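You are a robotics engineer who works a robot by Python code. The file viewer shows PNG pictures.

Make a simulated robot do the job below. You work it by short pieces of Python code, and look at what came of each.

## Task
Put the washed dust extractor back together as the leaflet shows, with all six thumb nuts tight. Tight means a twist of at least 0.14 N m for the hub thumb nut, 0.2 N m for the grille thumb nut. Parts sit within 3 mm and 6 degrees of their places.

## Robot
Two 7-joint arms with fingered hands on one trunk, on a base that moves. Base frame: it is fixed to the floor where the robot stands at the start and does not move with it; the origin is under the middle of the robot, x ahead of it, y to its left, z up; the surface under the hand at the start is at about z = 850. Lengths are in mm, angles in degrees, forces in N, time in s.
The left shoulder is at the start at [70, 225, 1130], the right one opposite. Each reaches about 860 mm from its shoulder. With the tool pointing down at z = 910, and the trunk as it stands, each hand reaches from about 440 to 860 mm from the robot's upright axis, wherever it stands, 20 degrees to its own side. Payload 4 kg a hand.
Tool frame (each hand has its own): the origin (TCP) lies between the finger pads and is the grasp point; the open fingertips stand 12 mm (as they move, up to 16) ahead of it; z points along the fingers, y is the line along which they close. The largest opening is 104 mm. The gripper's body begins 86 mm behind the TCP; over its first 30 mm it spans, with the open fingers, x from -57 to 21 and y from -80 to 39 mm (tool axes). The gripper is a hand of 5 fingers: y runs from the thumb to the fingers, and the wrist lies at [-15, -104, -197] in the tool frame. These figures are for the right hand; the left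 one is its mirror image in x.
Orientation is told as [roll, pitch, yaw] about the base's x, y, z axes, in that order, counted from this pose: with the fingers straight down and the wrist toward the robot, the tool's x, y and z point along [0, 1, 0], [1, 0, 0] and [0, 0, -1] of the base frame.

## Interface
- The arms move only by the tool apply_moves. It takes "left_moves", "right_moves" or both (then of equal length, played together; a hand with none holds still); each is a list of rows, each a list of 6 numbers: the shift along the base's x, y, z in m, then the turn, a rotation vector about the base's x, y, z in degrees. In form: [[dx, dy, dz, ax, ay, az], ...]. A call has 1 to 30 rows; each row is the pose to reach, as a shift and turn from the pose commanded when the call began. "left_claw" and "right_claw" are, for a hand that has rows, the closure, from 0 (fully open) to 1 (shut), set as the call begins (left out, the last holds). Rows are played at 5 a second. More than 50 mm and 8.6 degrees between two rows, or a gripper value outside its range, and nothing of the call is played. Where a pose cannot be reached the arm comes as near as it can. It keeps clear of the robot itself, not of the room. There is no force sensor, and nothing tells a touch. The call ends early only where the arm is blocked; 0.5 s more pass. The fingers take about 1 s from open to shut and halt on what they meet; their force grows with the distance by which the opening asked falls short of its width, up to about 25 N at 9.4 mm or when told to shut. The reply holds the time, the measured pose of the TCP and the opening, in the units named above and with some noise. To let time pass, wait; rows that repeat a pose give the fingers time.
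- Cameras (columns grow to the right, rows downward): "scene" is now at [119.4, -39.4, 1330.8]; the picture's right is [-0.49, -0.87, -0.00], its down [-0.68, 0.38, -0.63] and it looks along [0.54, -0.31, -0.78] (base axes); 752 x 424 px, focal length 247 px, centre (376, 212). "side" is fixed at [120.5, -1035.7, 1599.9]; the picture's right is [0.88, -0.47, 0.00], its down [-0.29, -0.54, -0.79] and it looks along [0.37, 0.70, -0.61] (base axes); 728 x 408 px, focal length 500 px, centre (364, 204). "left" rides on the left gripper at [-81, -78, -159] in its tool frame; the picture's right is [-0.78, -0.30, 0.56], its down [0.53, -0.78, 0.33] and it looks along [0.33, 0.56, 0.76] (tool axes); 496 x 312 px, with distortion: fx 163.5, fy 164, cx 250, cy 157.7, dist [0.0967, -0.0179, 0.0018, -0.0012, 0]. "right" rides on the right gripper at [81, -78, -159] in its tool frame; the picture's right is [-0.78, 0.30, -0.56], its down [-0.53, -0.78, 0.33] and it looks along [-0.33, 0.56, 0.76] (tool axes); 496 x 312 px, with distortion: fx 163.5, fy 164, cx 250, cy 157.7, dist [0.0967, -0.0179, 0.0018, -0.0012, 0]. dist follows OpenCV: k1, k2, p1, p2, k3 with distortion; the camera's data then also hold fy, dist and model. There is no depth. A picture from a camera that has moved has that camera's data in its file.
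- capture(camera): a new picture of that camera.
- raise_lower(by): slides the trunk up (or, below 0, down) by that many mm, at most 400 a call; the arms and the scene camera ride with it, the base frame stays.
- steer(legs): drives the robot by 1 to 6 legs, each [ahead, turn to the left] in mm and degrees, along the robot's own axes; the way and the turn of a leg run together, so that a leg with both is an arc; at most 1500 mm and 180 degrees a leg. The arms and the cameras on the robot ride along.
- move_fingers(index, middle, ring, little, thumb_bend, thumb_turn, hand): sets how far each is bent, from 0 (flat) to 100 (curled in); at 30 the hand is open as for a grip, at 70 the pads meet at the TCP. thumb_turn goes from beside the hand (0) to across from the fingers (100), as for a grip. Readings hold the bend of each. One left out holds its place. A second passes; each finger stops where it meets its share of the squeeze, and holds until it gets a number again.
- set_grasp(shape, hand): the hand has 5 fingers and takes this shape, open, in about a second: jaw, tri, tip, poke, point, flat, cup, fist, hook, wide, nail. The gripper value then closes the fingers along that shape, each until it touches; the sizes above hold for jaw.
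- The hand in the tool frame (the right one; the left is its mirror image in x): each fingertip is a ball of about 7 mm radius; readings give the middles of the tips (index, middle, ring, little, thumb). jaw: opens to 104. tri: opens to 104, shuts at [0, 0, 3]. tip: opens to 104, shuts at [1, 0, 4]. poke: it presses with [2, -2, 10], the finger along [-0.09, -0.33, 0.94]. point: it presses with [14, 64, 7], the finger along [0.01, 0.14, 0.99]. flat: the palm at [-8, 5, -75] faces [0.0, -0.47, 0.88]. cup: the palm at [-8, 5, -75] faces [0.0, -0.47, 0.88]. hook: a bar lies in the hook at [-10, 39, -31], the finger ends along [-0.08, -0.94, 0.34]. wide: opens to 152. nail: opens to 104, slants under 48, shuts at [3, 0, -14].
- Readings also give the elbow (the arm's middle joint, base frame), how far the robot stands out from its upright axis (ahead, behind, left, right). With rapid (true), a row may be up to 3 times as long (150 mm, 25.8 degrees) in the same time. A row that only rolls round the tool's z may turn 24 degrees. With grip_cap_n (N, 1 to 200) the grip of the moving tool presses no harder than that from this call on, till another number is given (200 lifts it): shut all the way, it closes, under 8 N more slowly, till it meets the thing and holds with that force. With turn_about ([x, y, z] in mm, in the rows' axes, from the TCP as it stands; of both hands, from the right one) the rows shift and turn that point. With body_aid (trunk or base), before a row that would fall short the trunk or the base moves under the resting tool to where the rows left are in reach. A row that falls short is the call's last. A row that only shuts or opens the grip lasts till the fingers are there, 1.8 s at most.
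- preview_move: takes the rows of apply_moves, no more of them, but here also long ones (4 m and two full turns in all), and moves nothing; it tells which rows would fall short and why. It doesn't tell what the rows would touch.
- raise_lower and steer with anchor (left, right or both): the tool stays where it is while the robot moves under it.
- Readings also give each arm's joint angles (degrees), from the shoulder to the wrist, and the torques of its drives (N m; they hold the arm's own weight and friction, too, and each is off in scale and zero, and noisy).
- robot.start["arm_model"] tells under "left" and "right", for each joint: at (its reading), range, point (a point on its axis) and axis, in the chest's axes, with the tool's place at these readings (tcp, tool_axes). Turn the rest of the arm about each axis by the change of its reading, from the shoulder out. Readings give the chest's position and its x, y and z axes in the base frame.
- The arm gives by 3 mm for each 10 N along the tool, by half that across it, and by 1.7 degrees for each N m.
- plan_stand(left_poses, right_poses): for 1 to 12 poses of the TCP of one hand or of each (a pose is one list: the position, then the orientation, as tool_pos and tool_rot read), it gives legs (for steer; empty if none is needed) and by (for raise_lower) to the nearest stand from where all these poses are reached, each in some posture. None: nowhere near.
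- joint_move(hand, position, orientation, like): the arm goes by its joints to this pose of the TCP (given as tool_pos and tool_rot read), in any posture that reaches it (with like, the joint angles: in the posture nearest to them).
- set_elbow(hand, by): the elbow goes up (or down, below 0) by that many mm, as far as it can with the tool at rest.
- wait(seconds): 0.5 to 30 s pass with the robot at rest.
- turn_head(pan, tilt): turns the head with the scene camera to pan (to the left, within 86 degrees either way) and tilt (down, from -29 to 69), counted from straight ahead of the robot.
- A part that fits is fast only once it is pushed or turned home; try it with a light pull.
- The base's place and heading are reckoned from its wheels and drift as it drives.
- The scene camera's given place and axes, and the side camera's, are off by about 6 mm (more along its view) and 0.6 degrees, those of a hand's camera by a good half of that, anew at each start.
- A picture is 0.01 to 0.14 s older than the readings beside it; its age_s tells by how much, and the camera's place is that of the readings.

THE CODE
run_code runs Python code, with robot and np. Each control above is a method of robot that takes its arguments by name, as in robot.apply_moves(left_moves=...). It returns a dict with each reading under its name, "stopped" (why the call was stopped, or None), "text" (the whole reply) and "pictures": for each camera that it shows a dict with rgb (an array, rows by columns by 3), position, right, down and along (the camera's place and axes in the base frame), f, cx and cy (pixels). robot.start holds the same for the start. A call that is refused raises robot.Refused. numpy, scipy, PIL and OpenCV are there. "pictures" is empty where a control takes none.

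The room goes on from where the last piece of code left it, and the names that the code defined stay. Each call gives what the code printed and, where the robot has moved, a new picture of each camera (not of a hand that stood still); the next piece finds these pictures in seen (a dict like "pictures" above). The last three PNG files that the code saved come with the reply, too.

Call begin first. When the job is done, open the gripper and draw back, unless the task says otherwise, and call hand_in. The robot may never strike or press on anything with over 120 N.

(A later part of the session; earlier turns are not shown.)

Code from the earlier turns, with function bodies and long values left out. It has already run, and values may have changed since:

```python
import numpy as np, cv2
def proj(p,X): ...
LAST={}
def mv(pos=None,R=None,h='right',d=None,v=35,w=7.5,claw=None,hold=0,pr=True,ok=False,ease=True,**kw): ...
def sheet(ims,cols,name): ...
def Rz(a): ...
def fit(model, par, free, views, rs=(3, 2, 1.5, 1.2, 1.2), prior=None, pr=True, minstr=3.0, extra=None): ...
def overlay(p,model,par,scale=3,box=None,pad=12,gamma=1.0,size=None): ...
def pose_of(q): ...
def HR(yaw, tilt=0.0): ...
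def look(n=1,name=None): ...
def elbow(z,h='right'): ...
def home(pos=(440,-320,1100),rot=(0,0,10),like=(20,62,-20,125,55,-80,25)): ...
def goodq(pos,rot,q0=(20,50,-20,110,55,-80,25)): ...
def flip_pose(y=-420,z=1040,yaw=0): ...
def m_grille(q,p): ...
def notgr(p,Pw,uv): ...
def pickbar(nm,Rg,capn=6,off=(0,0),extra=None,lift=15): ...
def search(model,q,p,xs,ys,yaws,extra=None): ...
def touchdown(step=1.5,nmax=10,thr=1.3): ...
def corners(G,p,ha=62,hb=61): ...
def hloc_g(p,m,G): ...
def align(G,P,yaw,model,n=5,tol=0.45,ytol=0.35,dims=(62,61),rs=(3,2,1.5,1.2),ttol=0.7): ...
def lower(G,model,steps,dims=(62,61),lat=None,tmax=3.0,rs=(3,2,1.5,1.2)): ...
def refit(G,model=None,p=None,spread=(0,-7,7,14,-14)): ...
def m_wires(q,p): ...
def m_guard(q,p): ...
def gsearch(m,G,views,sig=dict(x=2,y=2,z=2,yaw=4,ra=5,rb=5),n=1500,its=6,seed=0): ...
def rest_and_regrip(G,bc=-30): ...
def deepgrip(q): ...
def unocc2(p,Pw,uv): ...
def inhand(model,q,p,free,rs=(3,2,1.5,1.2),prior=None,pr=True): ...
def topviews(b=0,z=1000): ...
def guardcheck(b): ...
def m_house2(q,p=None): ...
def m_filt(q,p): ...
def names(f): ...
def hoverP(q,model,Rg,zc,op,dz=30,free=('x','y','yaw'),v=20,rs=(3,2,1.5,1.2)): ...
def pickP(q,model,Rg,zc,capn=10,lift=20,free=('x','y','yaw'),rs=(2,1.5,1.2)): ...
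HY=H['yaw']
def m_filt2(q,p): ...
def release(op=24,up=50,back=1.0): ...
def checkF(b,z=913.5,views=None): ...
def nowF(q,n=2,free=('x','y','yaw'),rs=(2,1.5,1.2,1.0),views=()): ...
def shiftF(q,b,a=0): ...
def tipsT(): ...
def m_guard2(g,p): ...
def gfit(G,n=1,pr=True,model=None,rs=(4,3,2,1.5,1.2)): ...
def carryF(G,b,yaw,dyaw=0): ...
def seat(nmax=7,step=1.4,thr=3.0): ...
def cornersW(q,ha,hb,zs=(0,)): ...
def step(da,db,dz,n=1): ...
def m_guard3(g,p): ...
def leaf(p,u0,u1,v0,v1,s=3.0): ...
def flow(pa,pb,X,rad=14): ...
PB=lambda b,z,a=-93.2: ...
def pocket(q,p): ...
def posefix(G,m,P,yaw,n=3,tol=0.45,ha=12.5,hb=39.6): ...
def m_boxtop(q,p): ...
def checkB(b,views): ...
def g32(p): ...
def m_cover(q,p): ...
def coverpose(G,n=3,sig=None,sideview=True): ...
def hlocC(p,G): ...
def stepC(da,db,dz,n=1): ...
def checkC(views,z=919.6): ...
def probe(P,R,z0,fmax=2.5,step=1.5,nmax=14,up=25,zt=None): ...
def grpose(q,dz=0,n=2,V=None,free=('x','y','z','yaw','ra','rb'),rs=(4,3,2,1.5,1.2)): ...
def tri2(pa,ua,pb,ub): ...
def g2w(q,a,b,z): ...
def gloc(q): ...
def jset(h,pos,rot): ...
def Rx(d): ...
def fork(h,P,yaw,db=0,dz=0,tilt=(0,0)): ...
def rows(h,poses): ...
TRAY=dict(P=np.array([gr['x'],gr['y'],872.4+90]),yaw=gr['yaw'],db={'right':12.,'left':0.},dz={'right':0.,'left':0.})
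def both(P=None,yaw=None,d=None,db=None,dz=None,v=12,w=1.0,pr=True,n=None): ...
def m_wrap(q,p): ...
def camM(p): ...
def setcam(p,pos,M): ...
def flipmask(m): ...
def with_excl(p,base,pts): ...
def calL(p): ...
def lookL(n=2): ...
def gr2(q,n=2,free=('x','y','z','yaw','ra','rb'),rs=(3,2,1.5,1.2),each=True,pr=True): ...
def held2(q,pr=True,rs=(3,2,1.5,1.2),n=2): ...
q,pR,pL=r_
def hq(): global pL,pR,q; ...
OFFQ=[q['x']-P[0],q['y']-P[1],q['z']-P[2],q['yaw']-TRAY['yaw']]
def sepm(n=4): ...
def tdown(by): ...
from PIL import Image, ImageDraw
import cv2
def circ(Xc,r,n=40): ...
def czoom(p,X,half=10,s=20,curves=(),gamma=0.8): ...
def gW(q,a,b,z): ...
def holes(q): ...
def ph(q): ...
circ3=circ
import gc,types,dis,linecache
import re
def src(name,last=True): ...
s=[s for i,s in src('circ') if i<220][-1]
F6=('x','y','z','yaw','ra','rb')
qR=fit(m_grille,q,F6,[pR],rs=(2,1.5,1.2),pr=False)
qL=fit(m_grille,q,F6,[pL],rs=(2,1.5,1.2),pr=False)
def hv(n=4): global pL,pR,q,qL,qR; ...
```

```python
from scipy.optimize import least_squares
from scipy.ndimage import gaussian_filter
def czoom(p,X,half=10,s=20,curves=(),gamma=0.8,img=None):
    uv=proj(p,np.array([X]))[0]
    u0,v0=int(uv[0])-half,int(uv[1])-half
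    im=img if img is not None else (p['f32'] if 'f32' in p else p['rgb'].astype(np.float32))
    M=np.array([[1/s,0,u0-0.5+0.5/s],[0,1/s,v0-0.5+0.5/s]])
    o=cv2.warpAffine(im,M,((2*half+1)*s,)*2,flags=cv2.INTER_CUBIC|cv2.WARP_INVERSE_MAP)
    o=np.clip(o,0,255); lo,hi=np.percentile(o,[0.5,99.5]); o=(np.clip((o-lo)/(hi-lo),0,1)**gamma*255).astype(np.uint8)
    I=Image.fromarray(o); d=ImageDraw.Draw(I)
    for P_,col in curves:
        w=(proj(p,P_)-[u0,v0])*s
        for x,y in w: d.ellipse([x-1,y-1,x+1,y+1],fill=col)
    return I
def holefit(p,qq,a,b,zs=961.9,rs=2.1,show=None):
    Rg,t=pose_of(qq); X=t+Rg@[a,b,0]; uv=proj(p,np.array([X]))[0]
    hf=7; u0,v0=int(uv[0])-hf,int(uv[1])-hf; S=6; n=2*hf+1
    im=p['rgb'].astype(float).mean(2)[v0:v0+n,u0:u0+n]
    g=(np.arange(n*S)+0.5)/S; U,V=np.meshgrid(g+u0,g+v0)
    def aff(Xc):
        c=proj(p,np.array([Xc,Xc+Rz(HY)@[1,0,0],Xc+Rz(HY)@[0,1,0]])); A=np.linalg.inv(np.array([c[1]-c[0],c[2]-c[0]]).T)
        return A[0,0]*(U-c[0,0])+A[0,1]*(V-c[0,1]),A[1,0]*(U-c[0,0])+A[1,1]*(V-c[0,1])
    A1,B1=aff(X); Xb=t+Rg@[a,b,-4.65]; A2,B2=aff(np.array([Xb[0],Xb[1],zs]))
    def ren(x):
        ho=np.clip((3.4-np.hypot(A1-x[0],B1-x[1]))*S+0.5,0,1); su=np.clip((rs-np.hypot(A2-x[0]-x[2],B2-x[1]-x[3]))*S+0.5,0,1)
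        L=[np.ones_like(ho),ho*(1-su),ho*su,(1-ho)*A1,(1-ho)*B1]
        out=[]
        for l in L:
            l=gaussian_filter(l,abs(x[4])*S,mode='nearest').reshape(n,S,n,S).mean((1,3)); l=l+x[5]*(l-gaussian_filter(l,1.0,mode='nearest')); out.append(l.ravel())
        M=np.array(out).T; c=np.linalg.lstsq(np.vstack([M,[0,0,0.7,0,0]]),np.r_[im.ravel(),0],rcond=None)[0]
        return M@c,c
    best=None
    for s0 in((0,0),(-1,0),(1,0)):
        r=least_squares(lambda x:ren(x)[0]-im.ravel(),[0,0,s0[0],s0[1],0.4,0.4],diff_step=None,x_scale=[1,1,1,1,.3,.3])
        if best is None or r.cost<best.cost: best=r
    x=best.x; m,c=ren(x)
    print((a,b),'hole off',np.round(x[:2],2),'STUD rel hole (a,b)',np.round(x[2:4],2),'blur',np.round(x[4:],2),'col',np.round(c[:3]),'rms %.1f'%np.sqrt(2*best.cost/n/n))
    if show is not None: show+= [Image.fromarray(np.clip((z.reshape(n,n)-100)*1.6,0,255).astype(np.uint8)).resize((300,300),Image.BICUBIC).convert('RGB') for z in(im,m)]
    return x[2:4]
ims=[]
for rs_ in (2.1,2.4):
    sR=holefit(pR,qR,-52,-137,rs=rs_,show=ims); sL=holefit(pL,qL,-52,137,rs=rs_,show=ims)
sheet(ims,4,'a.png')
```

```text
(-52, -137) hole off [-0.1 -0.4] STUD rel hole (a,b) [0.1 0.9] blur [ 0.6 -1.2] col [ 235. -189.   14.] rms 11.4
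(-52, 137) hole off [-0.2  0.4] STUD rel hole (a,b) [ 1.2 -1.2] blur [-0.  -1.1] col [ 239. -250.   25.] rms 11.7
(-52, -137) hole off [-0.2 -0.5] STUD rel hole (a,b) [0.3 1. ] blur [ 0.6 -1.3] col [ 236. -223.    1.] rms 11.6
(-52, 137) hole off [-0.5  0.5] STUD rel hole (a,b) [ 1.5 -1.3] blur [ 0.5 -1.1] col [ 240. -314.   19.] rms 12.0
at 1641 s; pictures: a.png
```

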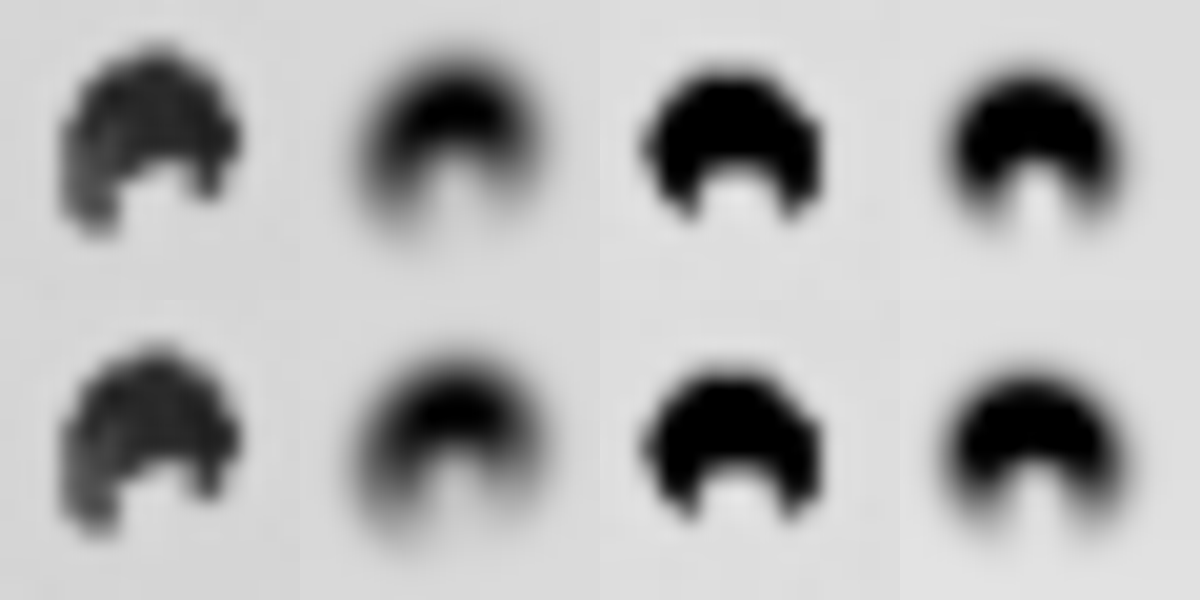

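```python
def holefit(p,qq,a,b,zs=961.9,rs=None,rh=None,show=None,pr=True):
    Rg,t=pose_of(qq); X=t+Rg@[a,b,0]; uv=proj(p,np.array([X]))[0]
    hf=7; u0,v0=int(uv[0])-hf,int(uv[1])-hf; S=6; n=2*hf+1
    im=p['rgb'].astype(float).mean(2)[v0:v0+n,u0:u0+n]
    g=(np.arange(n*S)+0.5)/S; U,V=np.meshgrid(g+u0,g+v0)
    def aff(Xc):
        c=proj(p,np.array([Xc,Xc+Rz(HY)@[1,0,0],Xc+Rz(HY)@[0,1,0]])); A=np.linalg.inv(np.array([c[1]-c[0],c[2]-c[0]]).T)
        return A[0,0]*(U-c[0,0])+A[0,1]*(V-c[0,1]),A[1,0]*(U-c[0,0])+A[1,1]*(V-c[0,1])
    A1,B1=aff(X); Xb=t+Rg@[a,b,-4.65]; A2,B2=aff(np.array([Xb[0],Xb[1],zs]))
    def ren(x):
        ho=np.clip(((rh or x[6])-np.hypot(A1-x[0],B1-x[1]))*S/2+0.5,0,1); su=np.clip(((rs or x[7])-np.hypot(A2-x[0]-x[2],B2-x[1]-x[3]))*S/2+0.5,0,1)
        L=[np.ones_like(ho),ho*(1-su),ho*su,(1-ho)*A1,(1-ho)*B1,ho*(1-su)*A1,ho*(1-su)*B1]
        out=[]
        for l in L:
            l=gaussian_filter(l,abs(x[4])*S,mode='nearest').reshape(n,S,n,S).mean((1,3)); l=l+x[5]*(l-gaussian_filter(l,1.0,mode='nearest')); out.append(l.ravel())
        M=np.array(out).T; c=np.linalg.lstsq(np.vstack([M,[0,0,0.7,0,0,0,0]]),np.r_[im.ravel(),0],rcond=None)[0]
        return M@c,c
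    best=None
    for s0 in((0,0),(-1,0),(1,0)):
        r=least_squares(lambda x:ren(x)[0]-im.ravel(),[0,0,s0[0],s0[1],0.4,0.4,3.8,2.1],x_scale=[1,1,1,1,.3,.3,1,1],bounds=([-2,-2,-4,-4,0.15,0,3,1.5],[2,2,4,4,1,2,5,3.2]))
        if best is None or r.cost<best.cost: best=r
    x=best.x; m,c=ren(x)
    if pr: print((a,b),'hole off',np.round(x[:2],2).tolist(),'STUD rel hole (a,b)',np.round(x[2:4],2).tolist(),'blur',np.round(x[4:6],2).tolist(),'rh,rs',np.round(x[6:],2).tolist(),'col',np.round(c[:3]),'rms %.1f'%np.sqrt(2*best.cost/n/n))
    if show is not None: show+= [Image.fromarray(np.clip((z.reshape(n,n)-60)*1.3,0,255).astype(np.uint8)).resize((300,300),Image.BICUBIC).convert('RGB') for z in(im,m)]
    return x[2:4]
ims=[]
for rs_ in (None,2.1):
    sR=holefit(pR,qR,-52,-137,rs=rs_,show=ims); sL=holefit(pL,qL,-52,137,rs=rs_,show=ims)
sheet(ims,4,'a.png')
```

```text
(-52, -137) hole off [-0.02, -0.19] STUD rel hole (a,b) [-0.99, -0.07] blur [0.4, 0.0] rh,rs [3.99, 2.12] col [ 234. -102.    0.] rms 4.8
(-52, 137) hole off [-0.11, 0.31] STUD rel hole (a,b) [-0.03, -0.72] blur [0.46, 0.0] rh,rs [3.93, 2.47] col [ 239. -160.   -1.] rms 3.9
(-52, -137) hole off [-0.02, -0.19] STUD rel hole (a,b) [-0.98, -0.06] blur [0.41, 0.0] rh,rs [3.99, 2.1] col [ 234. -102.    1.] rms 4.9
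(-52, 137) hole off [-0.07, 0.3] STUD rel hole (a,b) [0.27, -0.8] blur [0.49, 0.0] rh,rs [3.89, 2.1] col [ 239. -157.    9.] rms 5.1
at 1641 s; pictures: a.png
```

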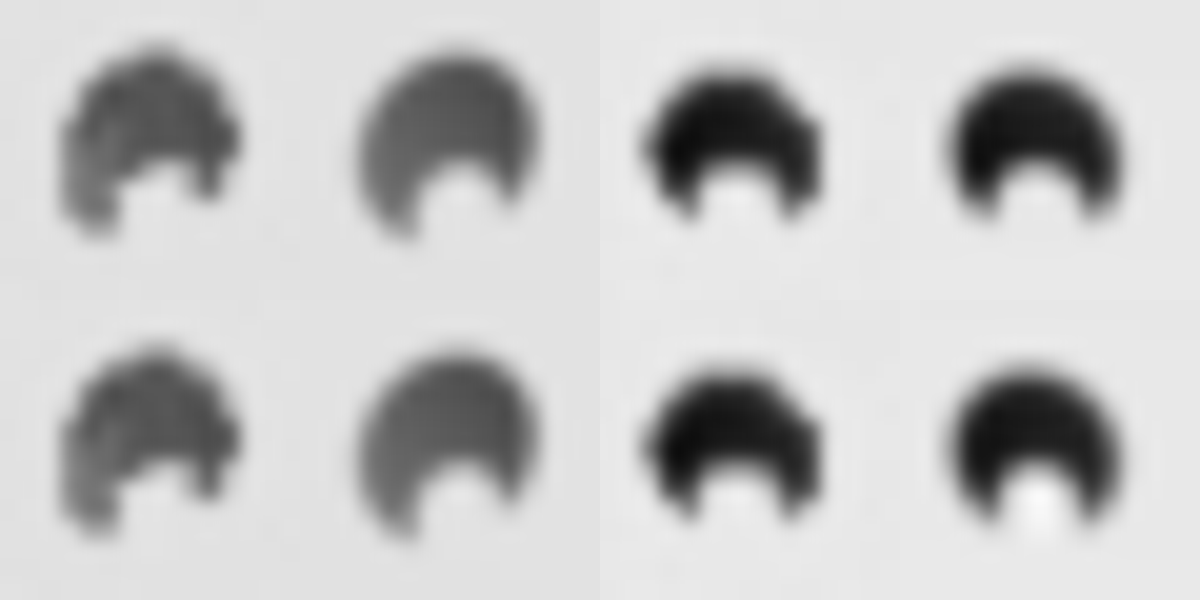

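```python
def corr(sR,sL,g=1.0):
    da=(sR[0]+sL[0])/2; db_=(sR[1]+sL[1])/2; dy=-np.degrees((sL[0]-sR[0])/274)
    print('corr',round(da,2),round(db_,2),round(dy,2))
    both(d=Rz(HY)@np.array([da,db_,0])*g,yaw=TRAY['yaw']+dy*g,n=2)
def meas():
    global sR,sL
    hv(); sR=holefit(pR,qR,-52,-137,rs=2.25,rh=3.97); sL=holefit(pL,qL,-52,137,rs=2.25,rh=3.97)
corr(np.array([-1,-0.07]),np.array([0.1,-0.75])); meas()
```

```text
corr -0.45 -0.41 -0.23
[ 448.9 -510.5  965. ] -9.1 devR [ 1.4 -1.1 -1.7] devL [-0.7  2.3 -0.7] sep +3.4 chest 1133 elb 1148 1118 t 1642.3
Traceback (most recent call last):
  File "code233", line 7, in meas
    hv(); sR=holefit(pR,qR,-52,-137,rs=2.25,rh=3.97); sL=holefit(pL,qL,-52,137,rs=2.25,rh=3.97)
    ~~^^
  File "code230", line 5, in hv
    q,pR,pL=held2(q0,n=n)
            ~~~~~^^^^^^^^
  File "code209", line 3, in held2
    a=look(n); b=lookL(n)
  File "code9", line 4, in cap
    p=_cap0(cam,name,n)
TypeError: meas() takes 0 positional arguments but 1 was given
at 1642 s; pictures: scene, side
```

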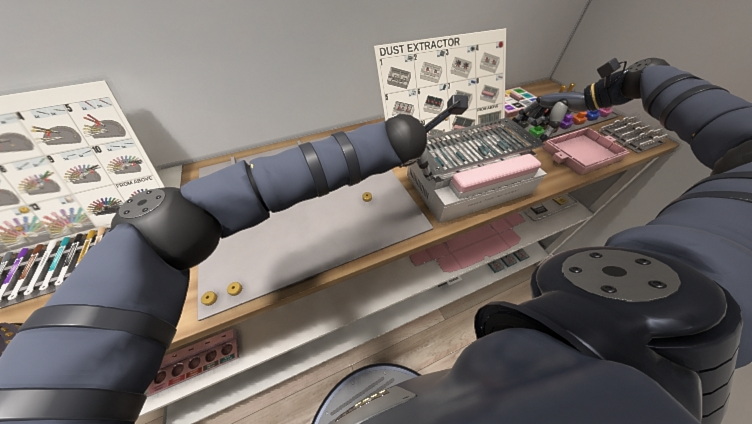

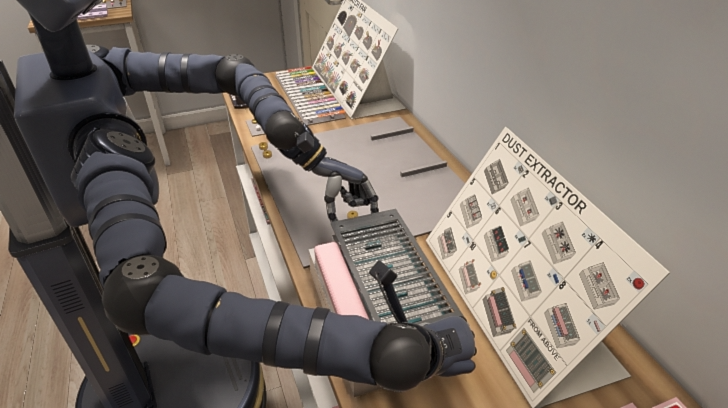

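```python
gmeas=meas
for n_ in ['meas','hq','hv','ph','holes','corr','sepm','tdown','czoom','src','gW','holefit']:
    print(n_,[i for i,s_ in src(n_)],end='; ')
exec([s_ for i,s_ in src('meas') if i<215][-1])
print()
gmeas()
```

```text
meas [6, 233]; hq [213]; hv [230]; ph [226]; holes [226]; corr [233]; sepm [221]; tdown [221]; czoom [225, 231]; src [228]; gW [225]; holefit [231, 232]; 
grille [450.33, -510.38, 972.78, -9.02, -0.72, 0.78] res 0.35 n 270 
     tips R [[46.4, -156.9, -12.6], [-45.4, -158.1, -14.1]] L [[21.3, 157.5, -8.2], [-56.2, 158.3, -9.2]]
(-52, -137) [0.7 1.1 5. ] (-52, 137) [0.4 1.1 3.7] (52, -137) [0.7 1.2 4.4] (52, 137) [0.4 1.2 3. ] 
(-52, -137) [ 0.  -0.7  7.8] (-52, 137) [ 0.1 -0.7  5.3] (52, -137) [ 0.  -0.7  7. ] (52, 137) [ 0.1 -0.7  4.5] 
(-52, -137) hole off [-0.02, -0.16] STUD rel hole (a,b) [-0.9, -0.09] blur [0.41, 0.0] rh,rs [3.8, 2.1] col [ 239. -104.    1.] rms 5.2
(-52, 137) hole off [-0.09, 0.31] STUD rel hole (a,b) [0.05, -0.6] blur [0.45, 0.02] rh,rs [3.8, 2.1] col [ 238. -150.    0.] rms 4.7
at 1642 s; pictures: a.png
```

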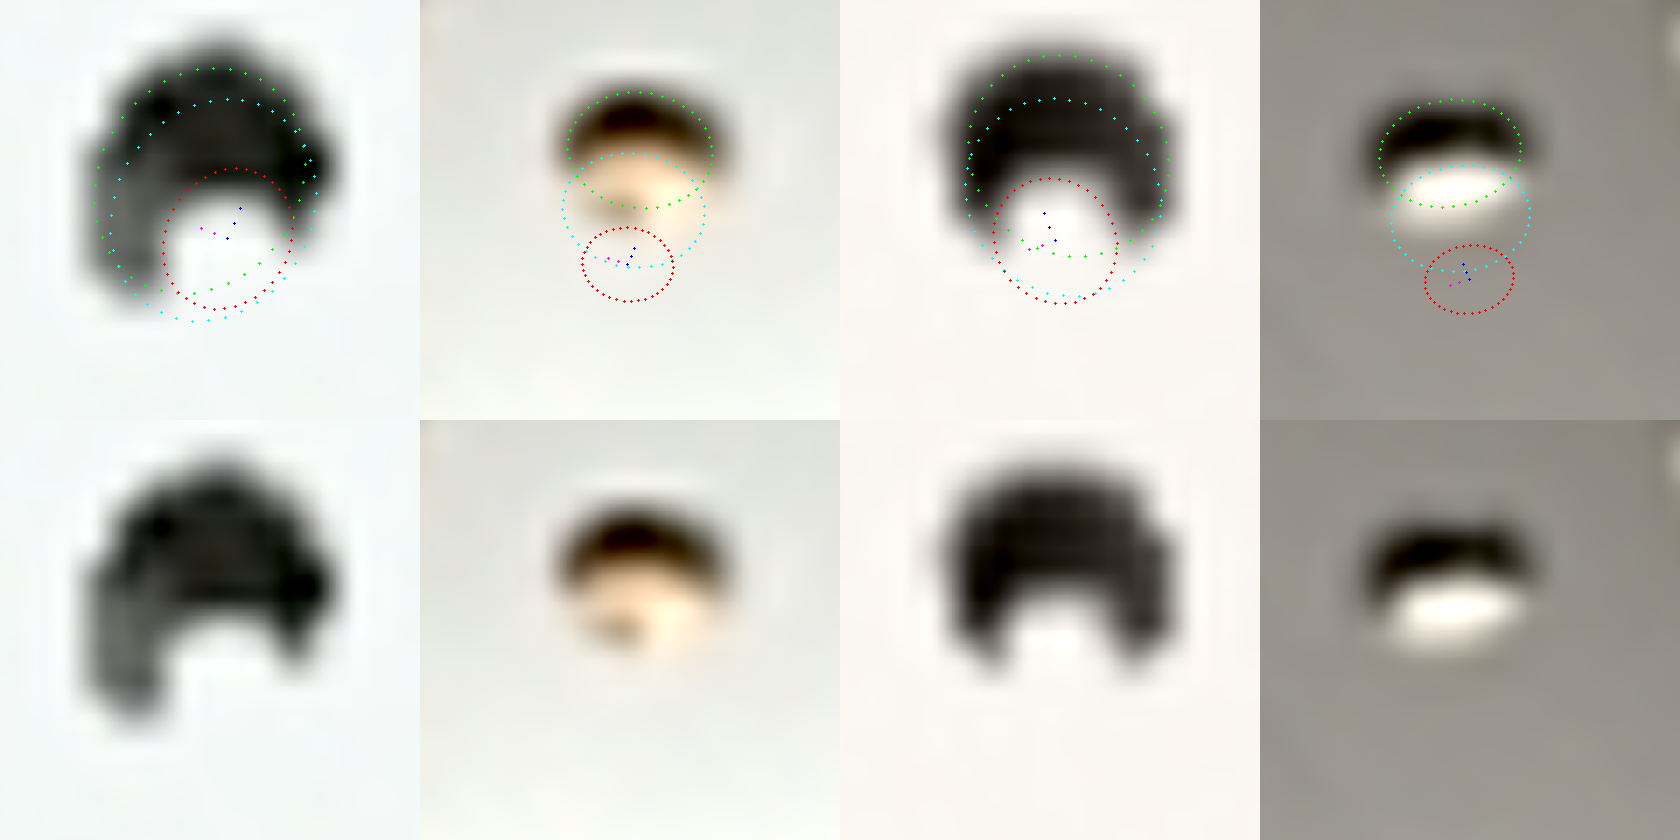

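```python
corr(np.array([-0.8,-0.1]),np.array([0.0,-0.5])); tdown(-2); gmeas()
```

```text
corr -0.4 -0.3 -0.17
[ 448.5 -510.7  965. ] -9.26 devR [ 0.5 -1.4 -0.3] devL [-0.9  2.6 -0.7] sep +4.1 chest 1133 elb 1147 1118 t 1643.1
grille [450.42, -510.58, 971.95, -9.36, -0.63, 1.72] res 0.33 n 269 
     tips R [[46.6, -157.4, -11.3], [-45.2, -158.2, -14.2]] L [[22.0, 157.3, -9.9], [-55.5, 157.9, -12.2]]
(-52, -137) [0.1 1.  4.5] (-52, 137) [1.5 1.  2.7] (52, -137) [0.1 0.4 3.7] (52, 137) [1.5 0.4 1.9] 
(-52, -137) [-0.8 -0.7  6.5] (-52, 137) [ 1.3 -0.7  2.8] (52, -137) [-0.8 -1.5  5.7] (52, 137) [ 1.3 -1.5  1.9] 
(-52, -137) hole off [-0.05, -0.27] STUD rel hole (a,b) [0.19, 0.56] blur [0.44, 0.23] rh,rs [3.8, 2.1] col [ 232. -100.   -2.] rms 5.0
(-52, 137) hole off [0.07, 0.35] STUD rel hole (a,b) [-0.58, -0.4] blur [0.49, 0.0] rh,rs [3.8, 2.1] col [ 239. -152.    3.] rms 5.3
at 1644 s; pictures: scene, side, a.png
```

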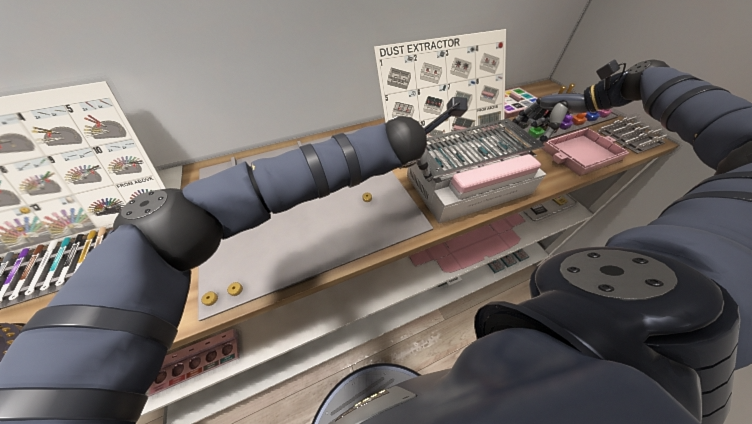

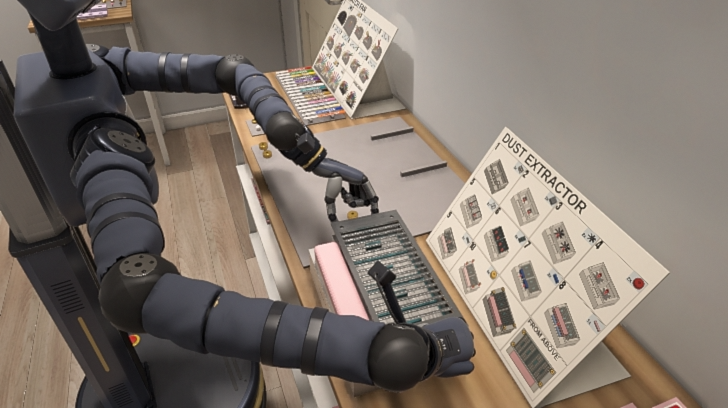

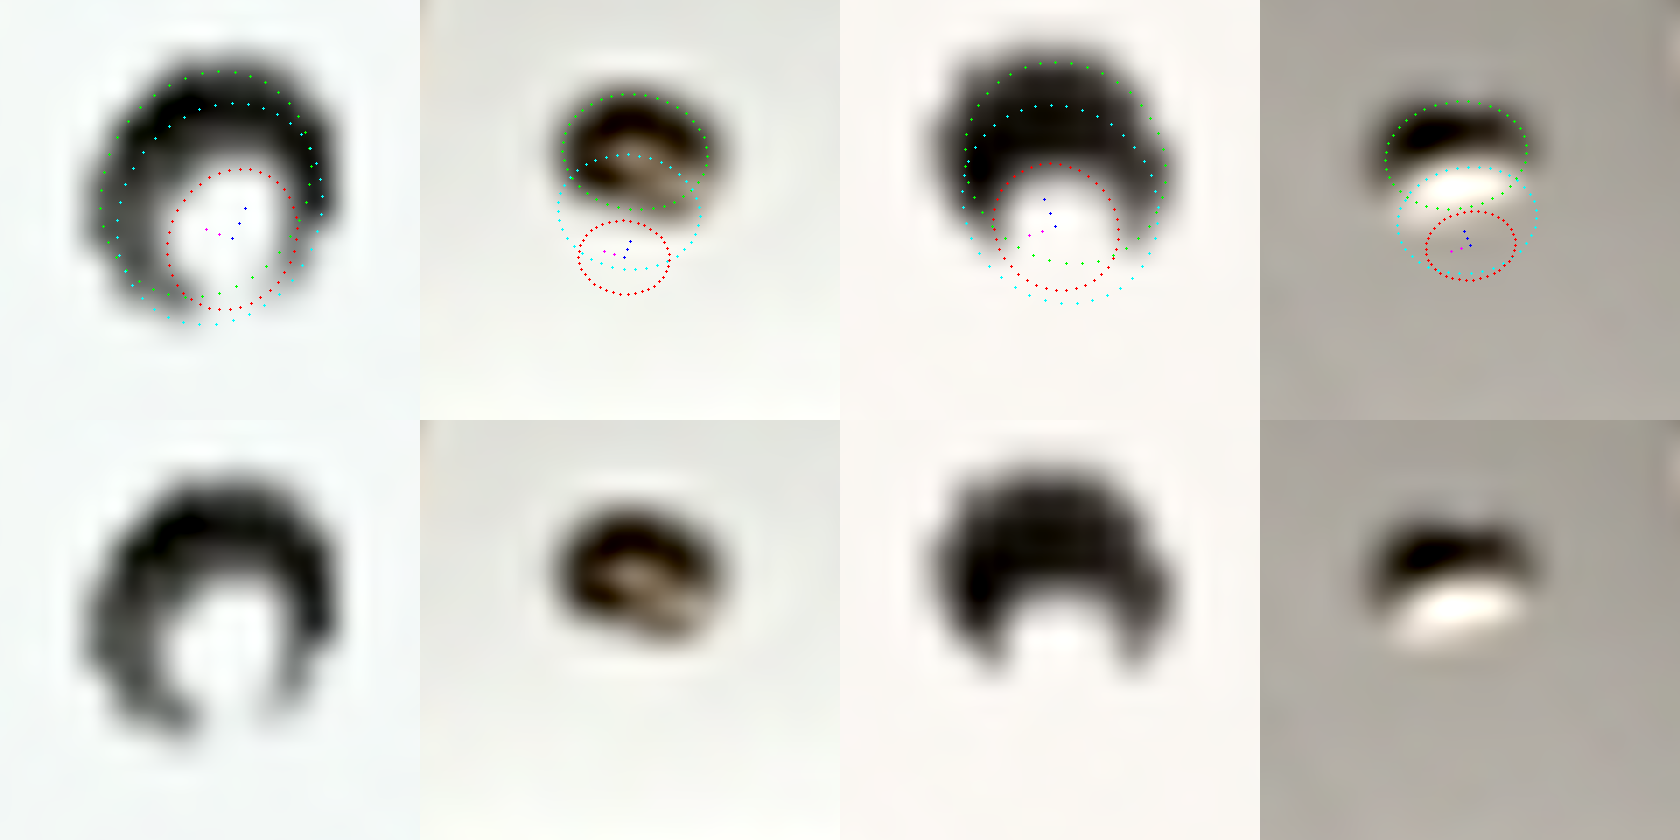

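```python
tdown(-3); sepm(1); hq(); ph(q)
tdown(-3); sepm(1); gmeas()
```

```text
L [ 458.8 -350.7  955.8] R [ 423.1 -666.2  956.9] sep 317.52 chest [-0.4, -0.0, 1130.0] devL [ 0.3  2.2 -0.7] devR [-0.6 -0.1  0.4]
grille [449.31, -510.91, 968.15, -9.34, -0.78, 0.85] res 0.31 n 269 
     tips R [[46.3, -157.0, -12.6], [-45.5, -158.0, -13.9]] L [[21.8, 157.9, -8.4], [-55.7, 158.5, -9.5]]
off [ 0.8 -0.2  8.2 -0.1]
(-52, -137) [-1.2 -0.6  4.2] (-52, 137) [ 0.1 -0.6  0.5] (52, -137) [-1.2 -1.1  2.7] (52, 137) [ 0.1 -1.1 -1. ] 
L [ 459.3 -349.2  952.1] R [ 424.  -667.9  953.5] sep 320.65 chest [-0.4, -0.0, 1130.0] devL [ 0.8  3.7 -1.4] devR [ 0.3 -1.8  0. ]
grille [450.19, -510.09, 964.56, -9.22, -0.62, 0.53] res 0.22 n 289 
     tips R [[46.2, -158.2, -11.7], [-45.6, -158.8, -12.7]] L [[21.5, 157.9, -8.8], [-56.0, 158.7, -9.5]]
(-52, -137) [ 0.1  0.6 -2.5] (-52, 137) [ 0.8  0.6 -3.4] (52, -137) [ 0.1  0.3 -3.2] (52, 137) [ 0.8  0.3 -4.1] 
(-52, -137) [-1.   0.5  0.1] (-52, 137) [ 0.5  0.4 -2.9] (52, -137) [-1.  -0.1 -0.8] (52, 137) [ 0.5 -0.1 -3.8] 
(-52, -137) hole off [-0.04, -0.15] STUD rel hole (a,b) [-0.12, 0.34] blur [0.41, 0.06] rh,rs [3.8, 2.1] col [ 233. -115.   -1.] rms 5.8
(-52, 137) hole off [0.17, 0.33] STUD rel hole (a,b) [-0.32, -0.04] blur [0.49, 0.29] rh,rs [3.8, 2.1] col [ 244. -146.   -3.] rms 5.7
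at 1646 s; pictures: scene, right, left, side, a.png
```

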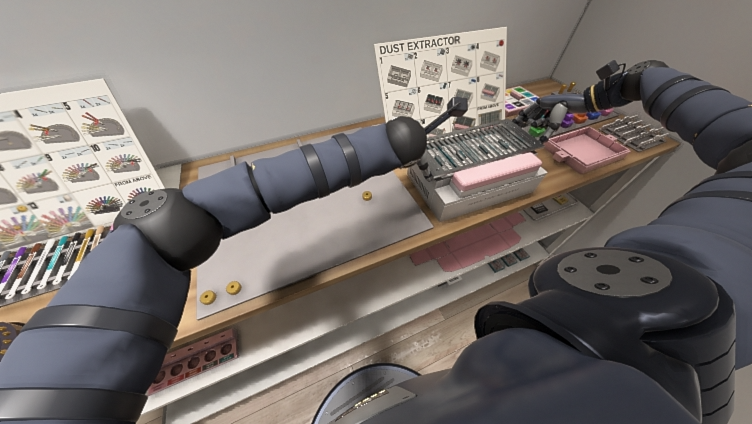

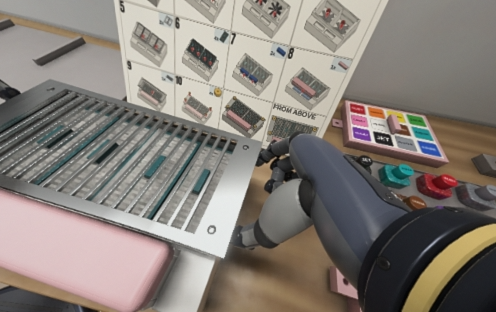

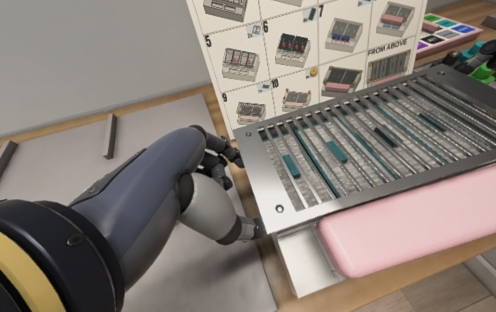

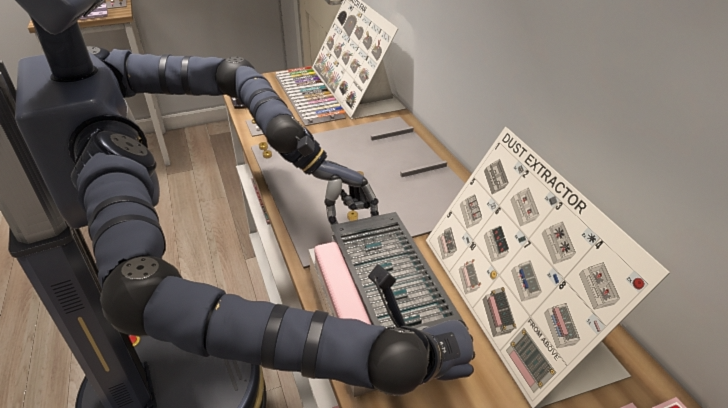

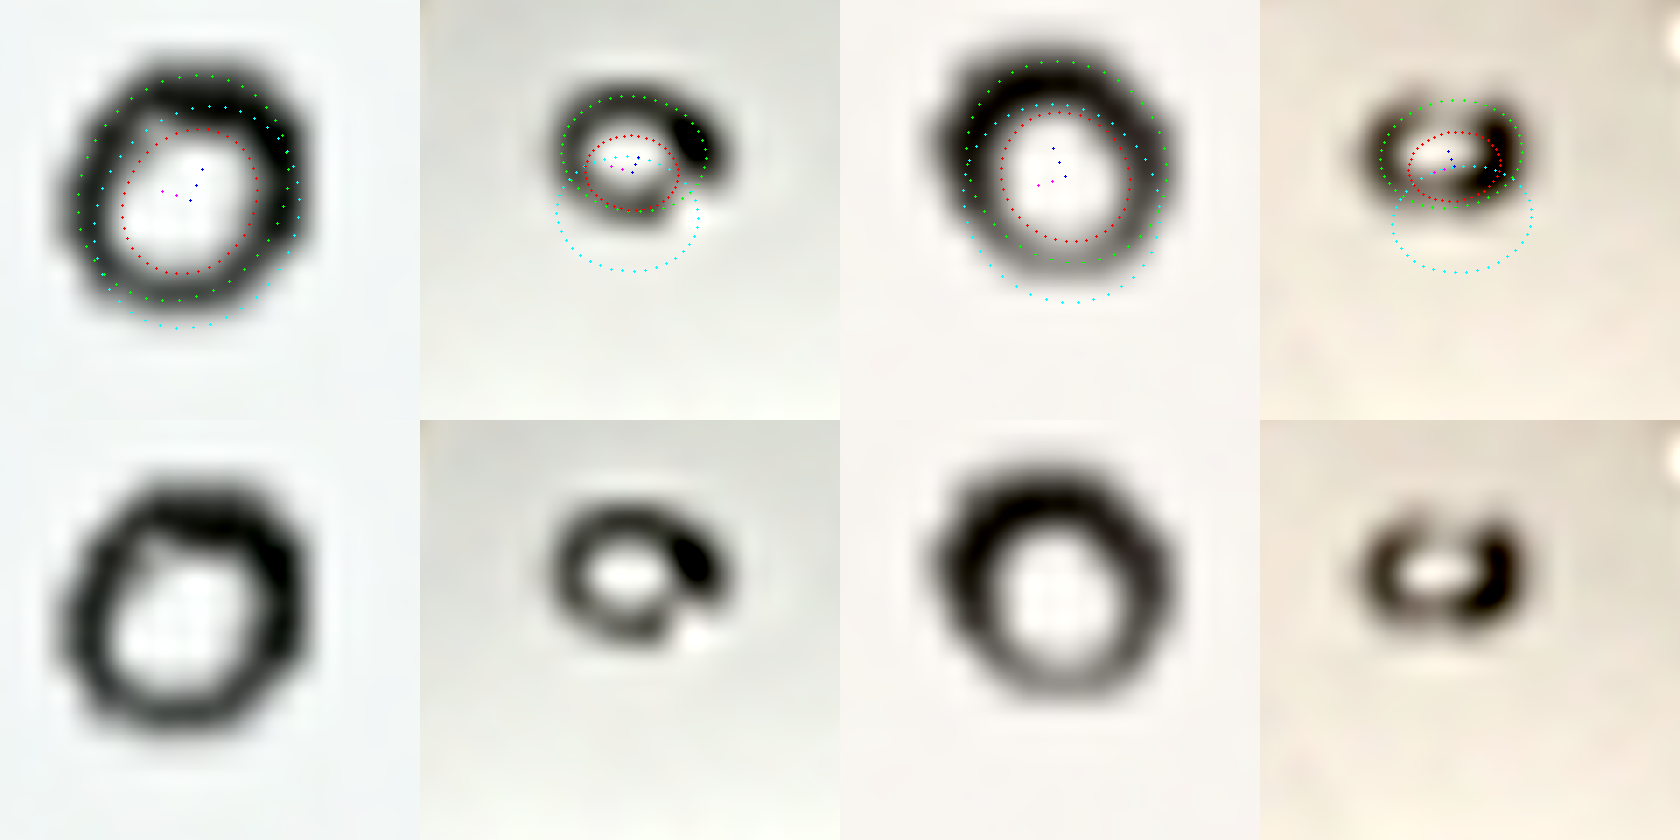

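```python
for k in (4,4,4):
    tdown(-k); sepm(1); hq()
```

```text
L [ 459.5 -350.4  948.3] R [ 425.9 -667.5  949.7] sep 318.88 chest [0.8, -0.4, 1123.2] devL [ 1.   2.5 -1.2] devR [ 2.2 -1.4  0.2]
grille [450.35, -510.64, 961.12, -9.19, -0.73, 1.02] res 0.34 n 278 
     tips R [[46.3, -157.8, -11.6], [-45.5, -158.4, -13.4]] L [[21.7, 157.7, -8.8], [-55.8, 158.5, -10.1]]
off [1.9 0.1 8.1 0.1]
L [ 458.4 -351.1  945.5] R [ 424.8 -665.5  944.8] sep 316.19 chest [0.2, 1.1, 1119.4] devL [-0.1  1.8  0. ] devR [ 1.1  0.6 -0.7]
grille [449.29, -511.31, 957.95, -9.15, -0.54, 0.76] res 0.26 n 248 
     tips R [[46.6, -156.1, -12.5], [-45.2, -156.6, -14.0]] L [[22.0, 157.8, -9.4], [-55.5, 158.7, -10.3]]
off [ 0.8 -0.6  8.9  0.1]
L [ 459.  -350.7  940.4] R [ 425.1 -666.9  941.7] sep 318.01 chest [-0.3, -1.5, 1114.1] devL [ 0.5  2.2 -1.1] devR [ 1.4 -0.8  0.2]
grille [449.68, -510.42, 953.63, -9.51, -0.56, 1.14] res 0.35 n 277 
     tips R [[47.8, -157.4, -11.9], [-44.0, -158.5, -13.8]] L [[21.3, 157.4, -9.6], [-56.2, 157.8, -11.1]]
off [ 1.2  0.3  8.6 -0.2]
at 1650 s; pictures: scene, right, left, side
```

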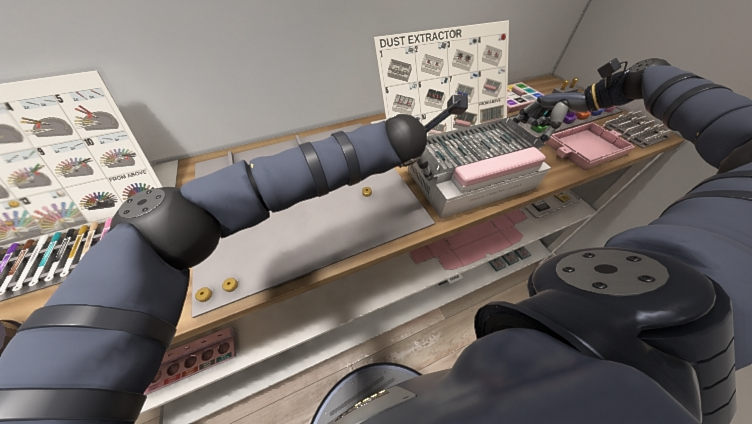

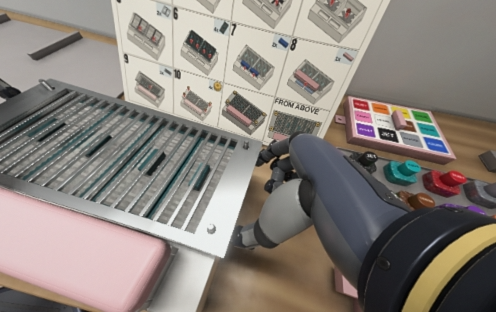

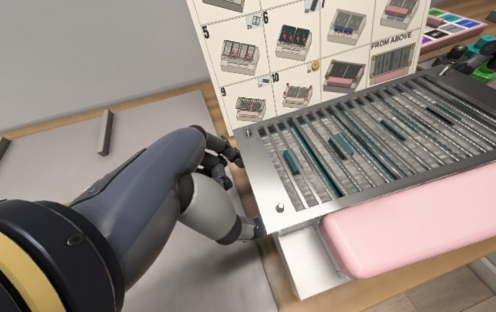

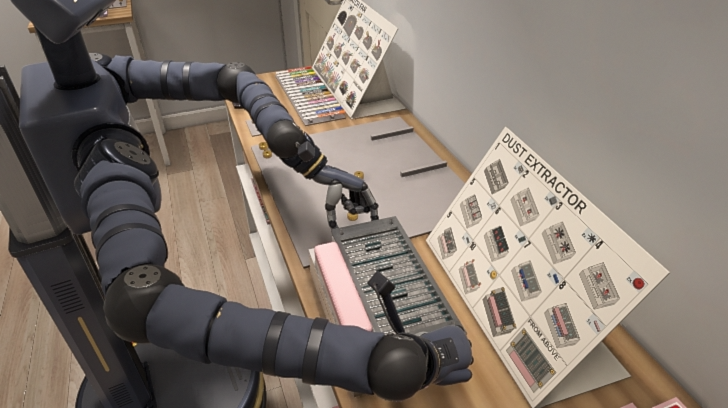

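```python
tdown(-3); sepm(1); hq()
both(db=-2,n=3); hq()
both(db=1,n=3); hq()
```

```text
L [ 458.7 -351.2  937.8] R [ 425.6 -666.3  938.8] sep 316.84 chest [-0.5, -1.3, 1114.1] devL [ 0.2  1.7 -0.7] devR [ 1.9 -0.2  0.3]
grille [449.27, -510.35, 952.8, -9.48, -0.23, 1.27] res 0.37 n 268 
     tips R [[48.2, -157.1, -12.9], [-43.6, -158.2, -15.1]] L [[21.7, 156.9, -12.4], [-55.8, 157.3, -14.0]]
off [ 0.8  0.4 10.8 -0.2]
[ 448.5 -510.7  942. ] -9.26 devR [ 1.5 -1.1  0. ] devL [-1.1  1.9 -1.1] sep +3.0 chest 1114 elb 1126 1096 t 1652.2
grille [449.76, -509.95, 950.5, -9.19, -0.05, -0.27] res 0.35 n 281 
     tips R [[46.2, -159.9, -11.2], [-47.7, -160.7, -9.3]] L [[20.9, 159.4, -11.4], [-55.6, 159.5, -10.4]]
off [1.3 0.8 8.5 0.1]
[ 448.5 -510.7  942. ] -9.26 devR [0.5 0.3 0.8] devL [-1.3  0.8  0.1] sep +0.5 chest 1114 elb 1128 1097 t 1653.2
grille [449.45, -509.8, 952.54, -9.28, -0.29, 0.83] res 0.33 n 289 
     tips R [[47.5, -162.0, -13.1], [-46.6, -162.9, -13.1]] L [[22.3, 161.1, -11.9], [-56.5, 161.5, -12.1]]
off [ 0.9  0.9 10.5 -0. ]
at 1653 s; pictures: scene, right, left, side
```

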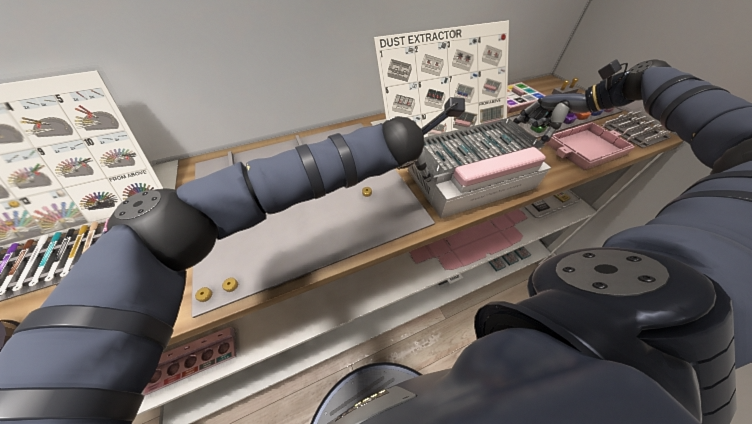

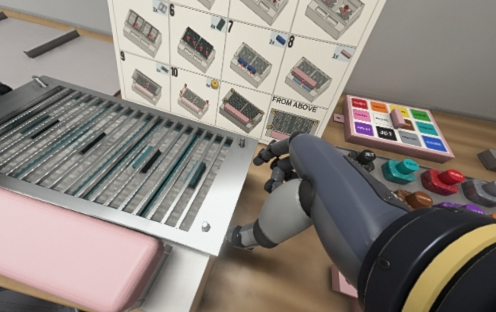

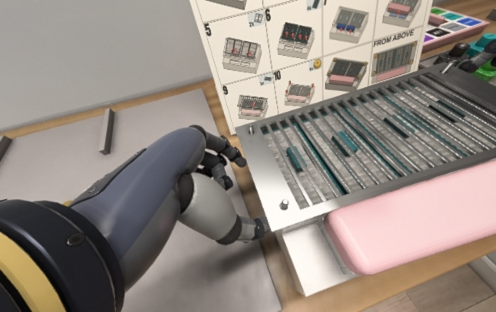

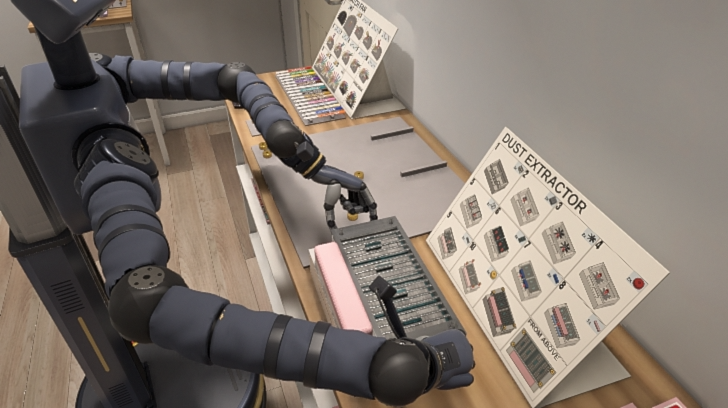

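```python
both(db=22,v=10)
both(d=(0,0,25),v=15)
tdown(50)
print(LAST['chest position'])
a_=look(3); b_=lookL(3)
print(src('mv')[-1][1]); print(src('jset')[-1][1]); print(src('trunk')[-1][1]); print(src('sync')[-1][1]); print(src('elbow')[-1][1]);print(src('HR')[-1][1])
```

```text
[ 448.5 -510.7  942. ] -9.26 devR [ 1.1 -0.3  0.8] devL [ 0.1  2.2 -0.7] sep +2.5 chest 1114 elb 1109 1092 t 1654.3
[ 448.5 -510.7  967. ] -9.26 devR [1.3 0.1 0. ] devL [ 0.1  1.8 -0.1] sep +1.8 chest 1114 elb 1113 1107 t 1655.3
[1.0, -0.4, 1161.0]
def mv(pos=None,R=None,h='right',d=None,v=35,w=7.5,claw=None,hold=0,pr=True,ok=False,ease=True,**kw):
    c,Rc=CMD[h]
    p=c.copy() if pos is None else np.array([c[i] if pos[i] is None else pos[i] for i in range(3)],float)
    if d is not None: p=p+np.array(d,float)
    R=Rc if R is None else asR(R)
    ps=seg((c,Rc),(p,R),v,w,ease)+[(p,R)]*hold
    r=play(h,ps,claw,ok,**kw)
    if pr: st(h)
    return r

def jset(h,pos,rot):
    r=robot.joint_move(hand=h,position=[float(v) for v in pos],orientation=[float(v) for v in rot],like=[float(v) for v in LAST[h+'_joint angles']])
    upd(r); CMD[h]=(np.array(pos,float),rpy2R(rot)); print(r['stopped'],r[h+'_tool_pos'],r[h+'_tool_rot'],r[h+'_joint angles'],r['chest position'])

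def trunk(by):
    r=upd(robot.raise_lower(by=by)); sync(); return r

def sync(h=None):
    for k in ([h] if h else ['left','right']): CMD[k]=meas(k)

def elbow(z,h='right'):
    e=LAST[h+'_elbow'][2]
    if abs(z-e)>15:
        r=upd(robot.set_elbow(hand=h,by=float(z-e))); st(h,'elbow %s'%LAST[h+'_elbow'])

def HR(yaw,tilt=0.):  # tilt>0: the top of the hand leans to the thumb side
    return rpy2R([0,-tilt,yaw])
at 1657 s; pictures: scene, right, left, side
```

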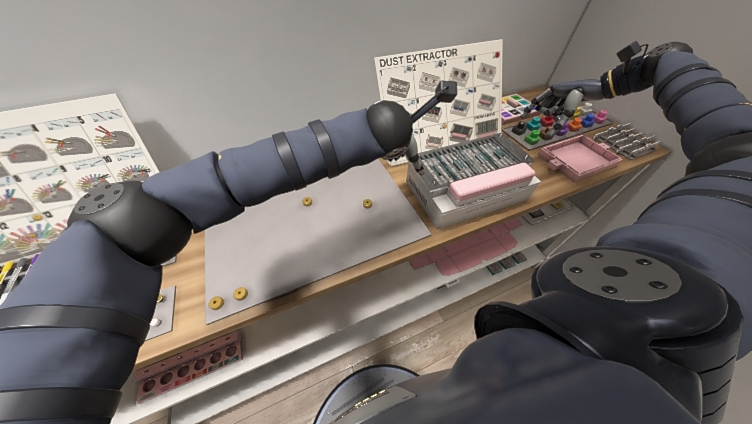

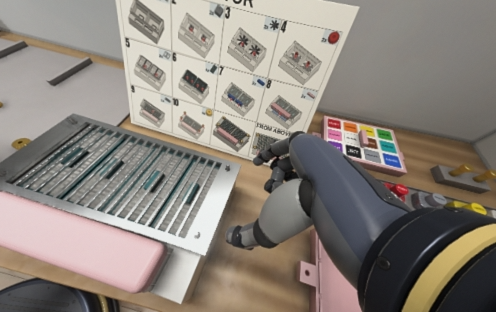

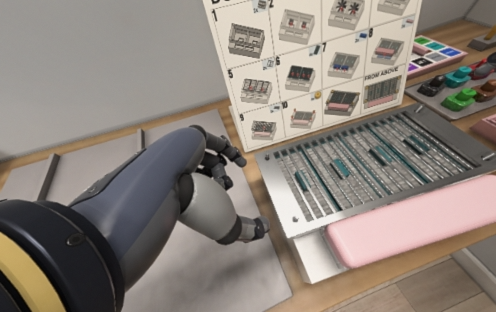

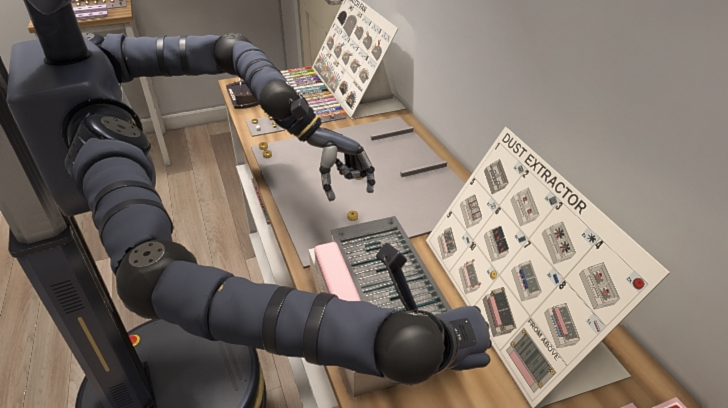

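```python
GV=[a_,b_]
tdown(85)
mv((520,-100,1110),HR(0),h='left',v=35,w=5)
mv((520,300,1130),HR(0),h='left',v=40)
jset('left',(520,300,1130),(0,0,0))
mv((440,-520,1080),HR(10),v=30,w=5)
elbow(1130)
jset('right',(440,-500,1050),(0,0,10))
print(LAST['right_elbow'],LAST['left_elbow'])
```

```text
l pos [ 521.2  -98.1 1110.3] rot [0.1, 0.0, 0.2] dev [1.2 1.9 0.3] [0.1 0.  0.2] open 63.4 q [99, 4, -90, 94, 62, -90, 90] 
 l pos [ 517.4  302.6 1131.3] rot [0.1, 0.0, 0.2] dev [-2.6  2.6  1.3] [0.1 0.  0.2] open 63.4 q [100, 71, -86, 118, 71, -75, 49] 
None [521.1, 301.5, 1129.7] [0.1, 0.0, 0.2] [99.3, 70.3, -85.8, 117.7, 71.0, -75.3, 49.7] [0.6, 1.0, 1247.1]
 r pos [ 441.5 -520.7 1081. ] rot [0.2, -0.1, 10.1] dev [ 1.5 -0.7  1. ] [ 0.2 -0.1  0.1] open 79.7 q [44, 105, -48, 104, 106, -47, -10] 
elbow [63.7, -536.0, 1137.7] r pos [ 441.7 -520.8 1080.9] rot [0.0, 0.1, 9.9] dev [ 1.7 -0.8  0.9] [-0.   0.1 -0.1] open 79.7 q [168, 111, -143, 104, 79, -81, -8] 
None [440.5, -499.9, 1050.9] [0.0, 0.1, 9.9] [149.0, 106.8, -135.7, 108.0, 82.0, -68.9, -3.9] [0.6, 0.8, 1244.4]
[39.4, -543.3, 1168.2] [200.4, 530.2, 1270.3]
at 1671 s; pictures: scene, right, left, side
```

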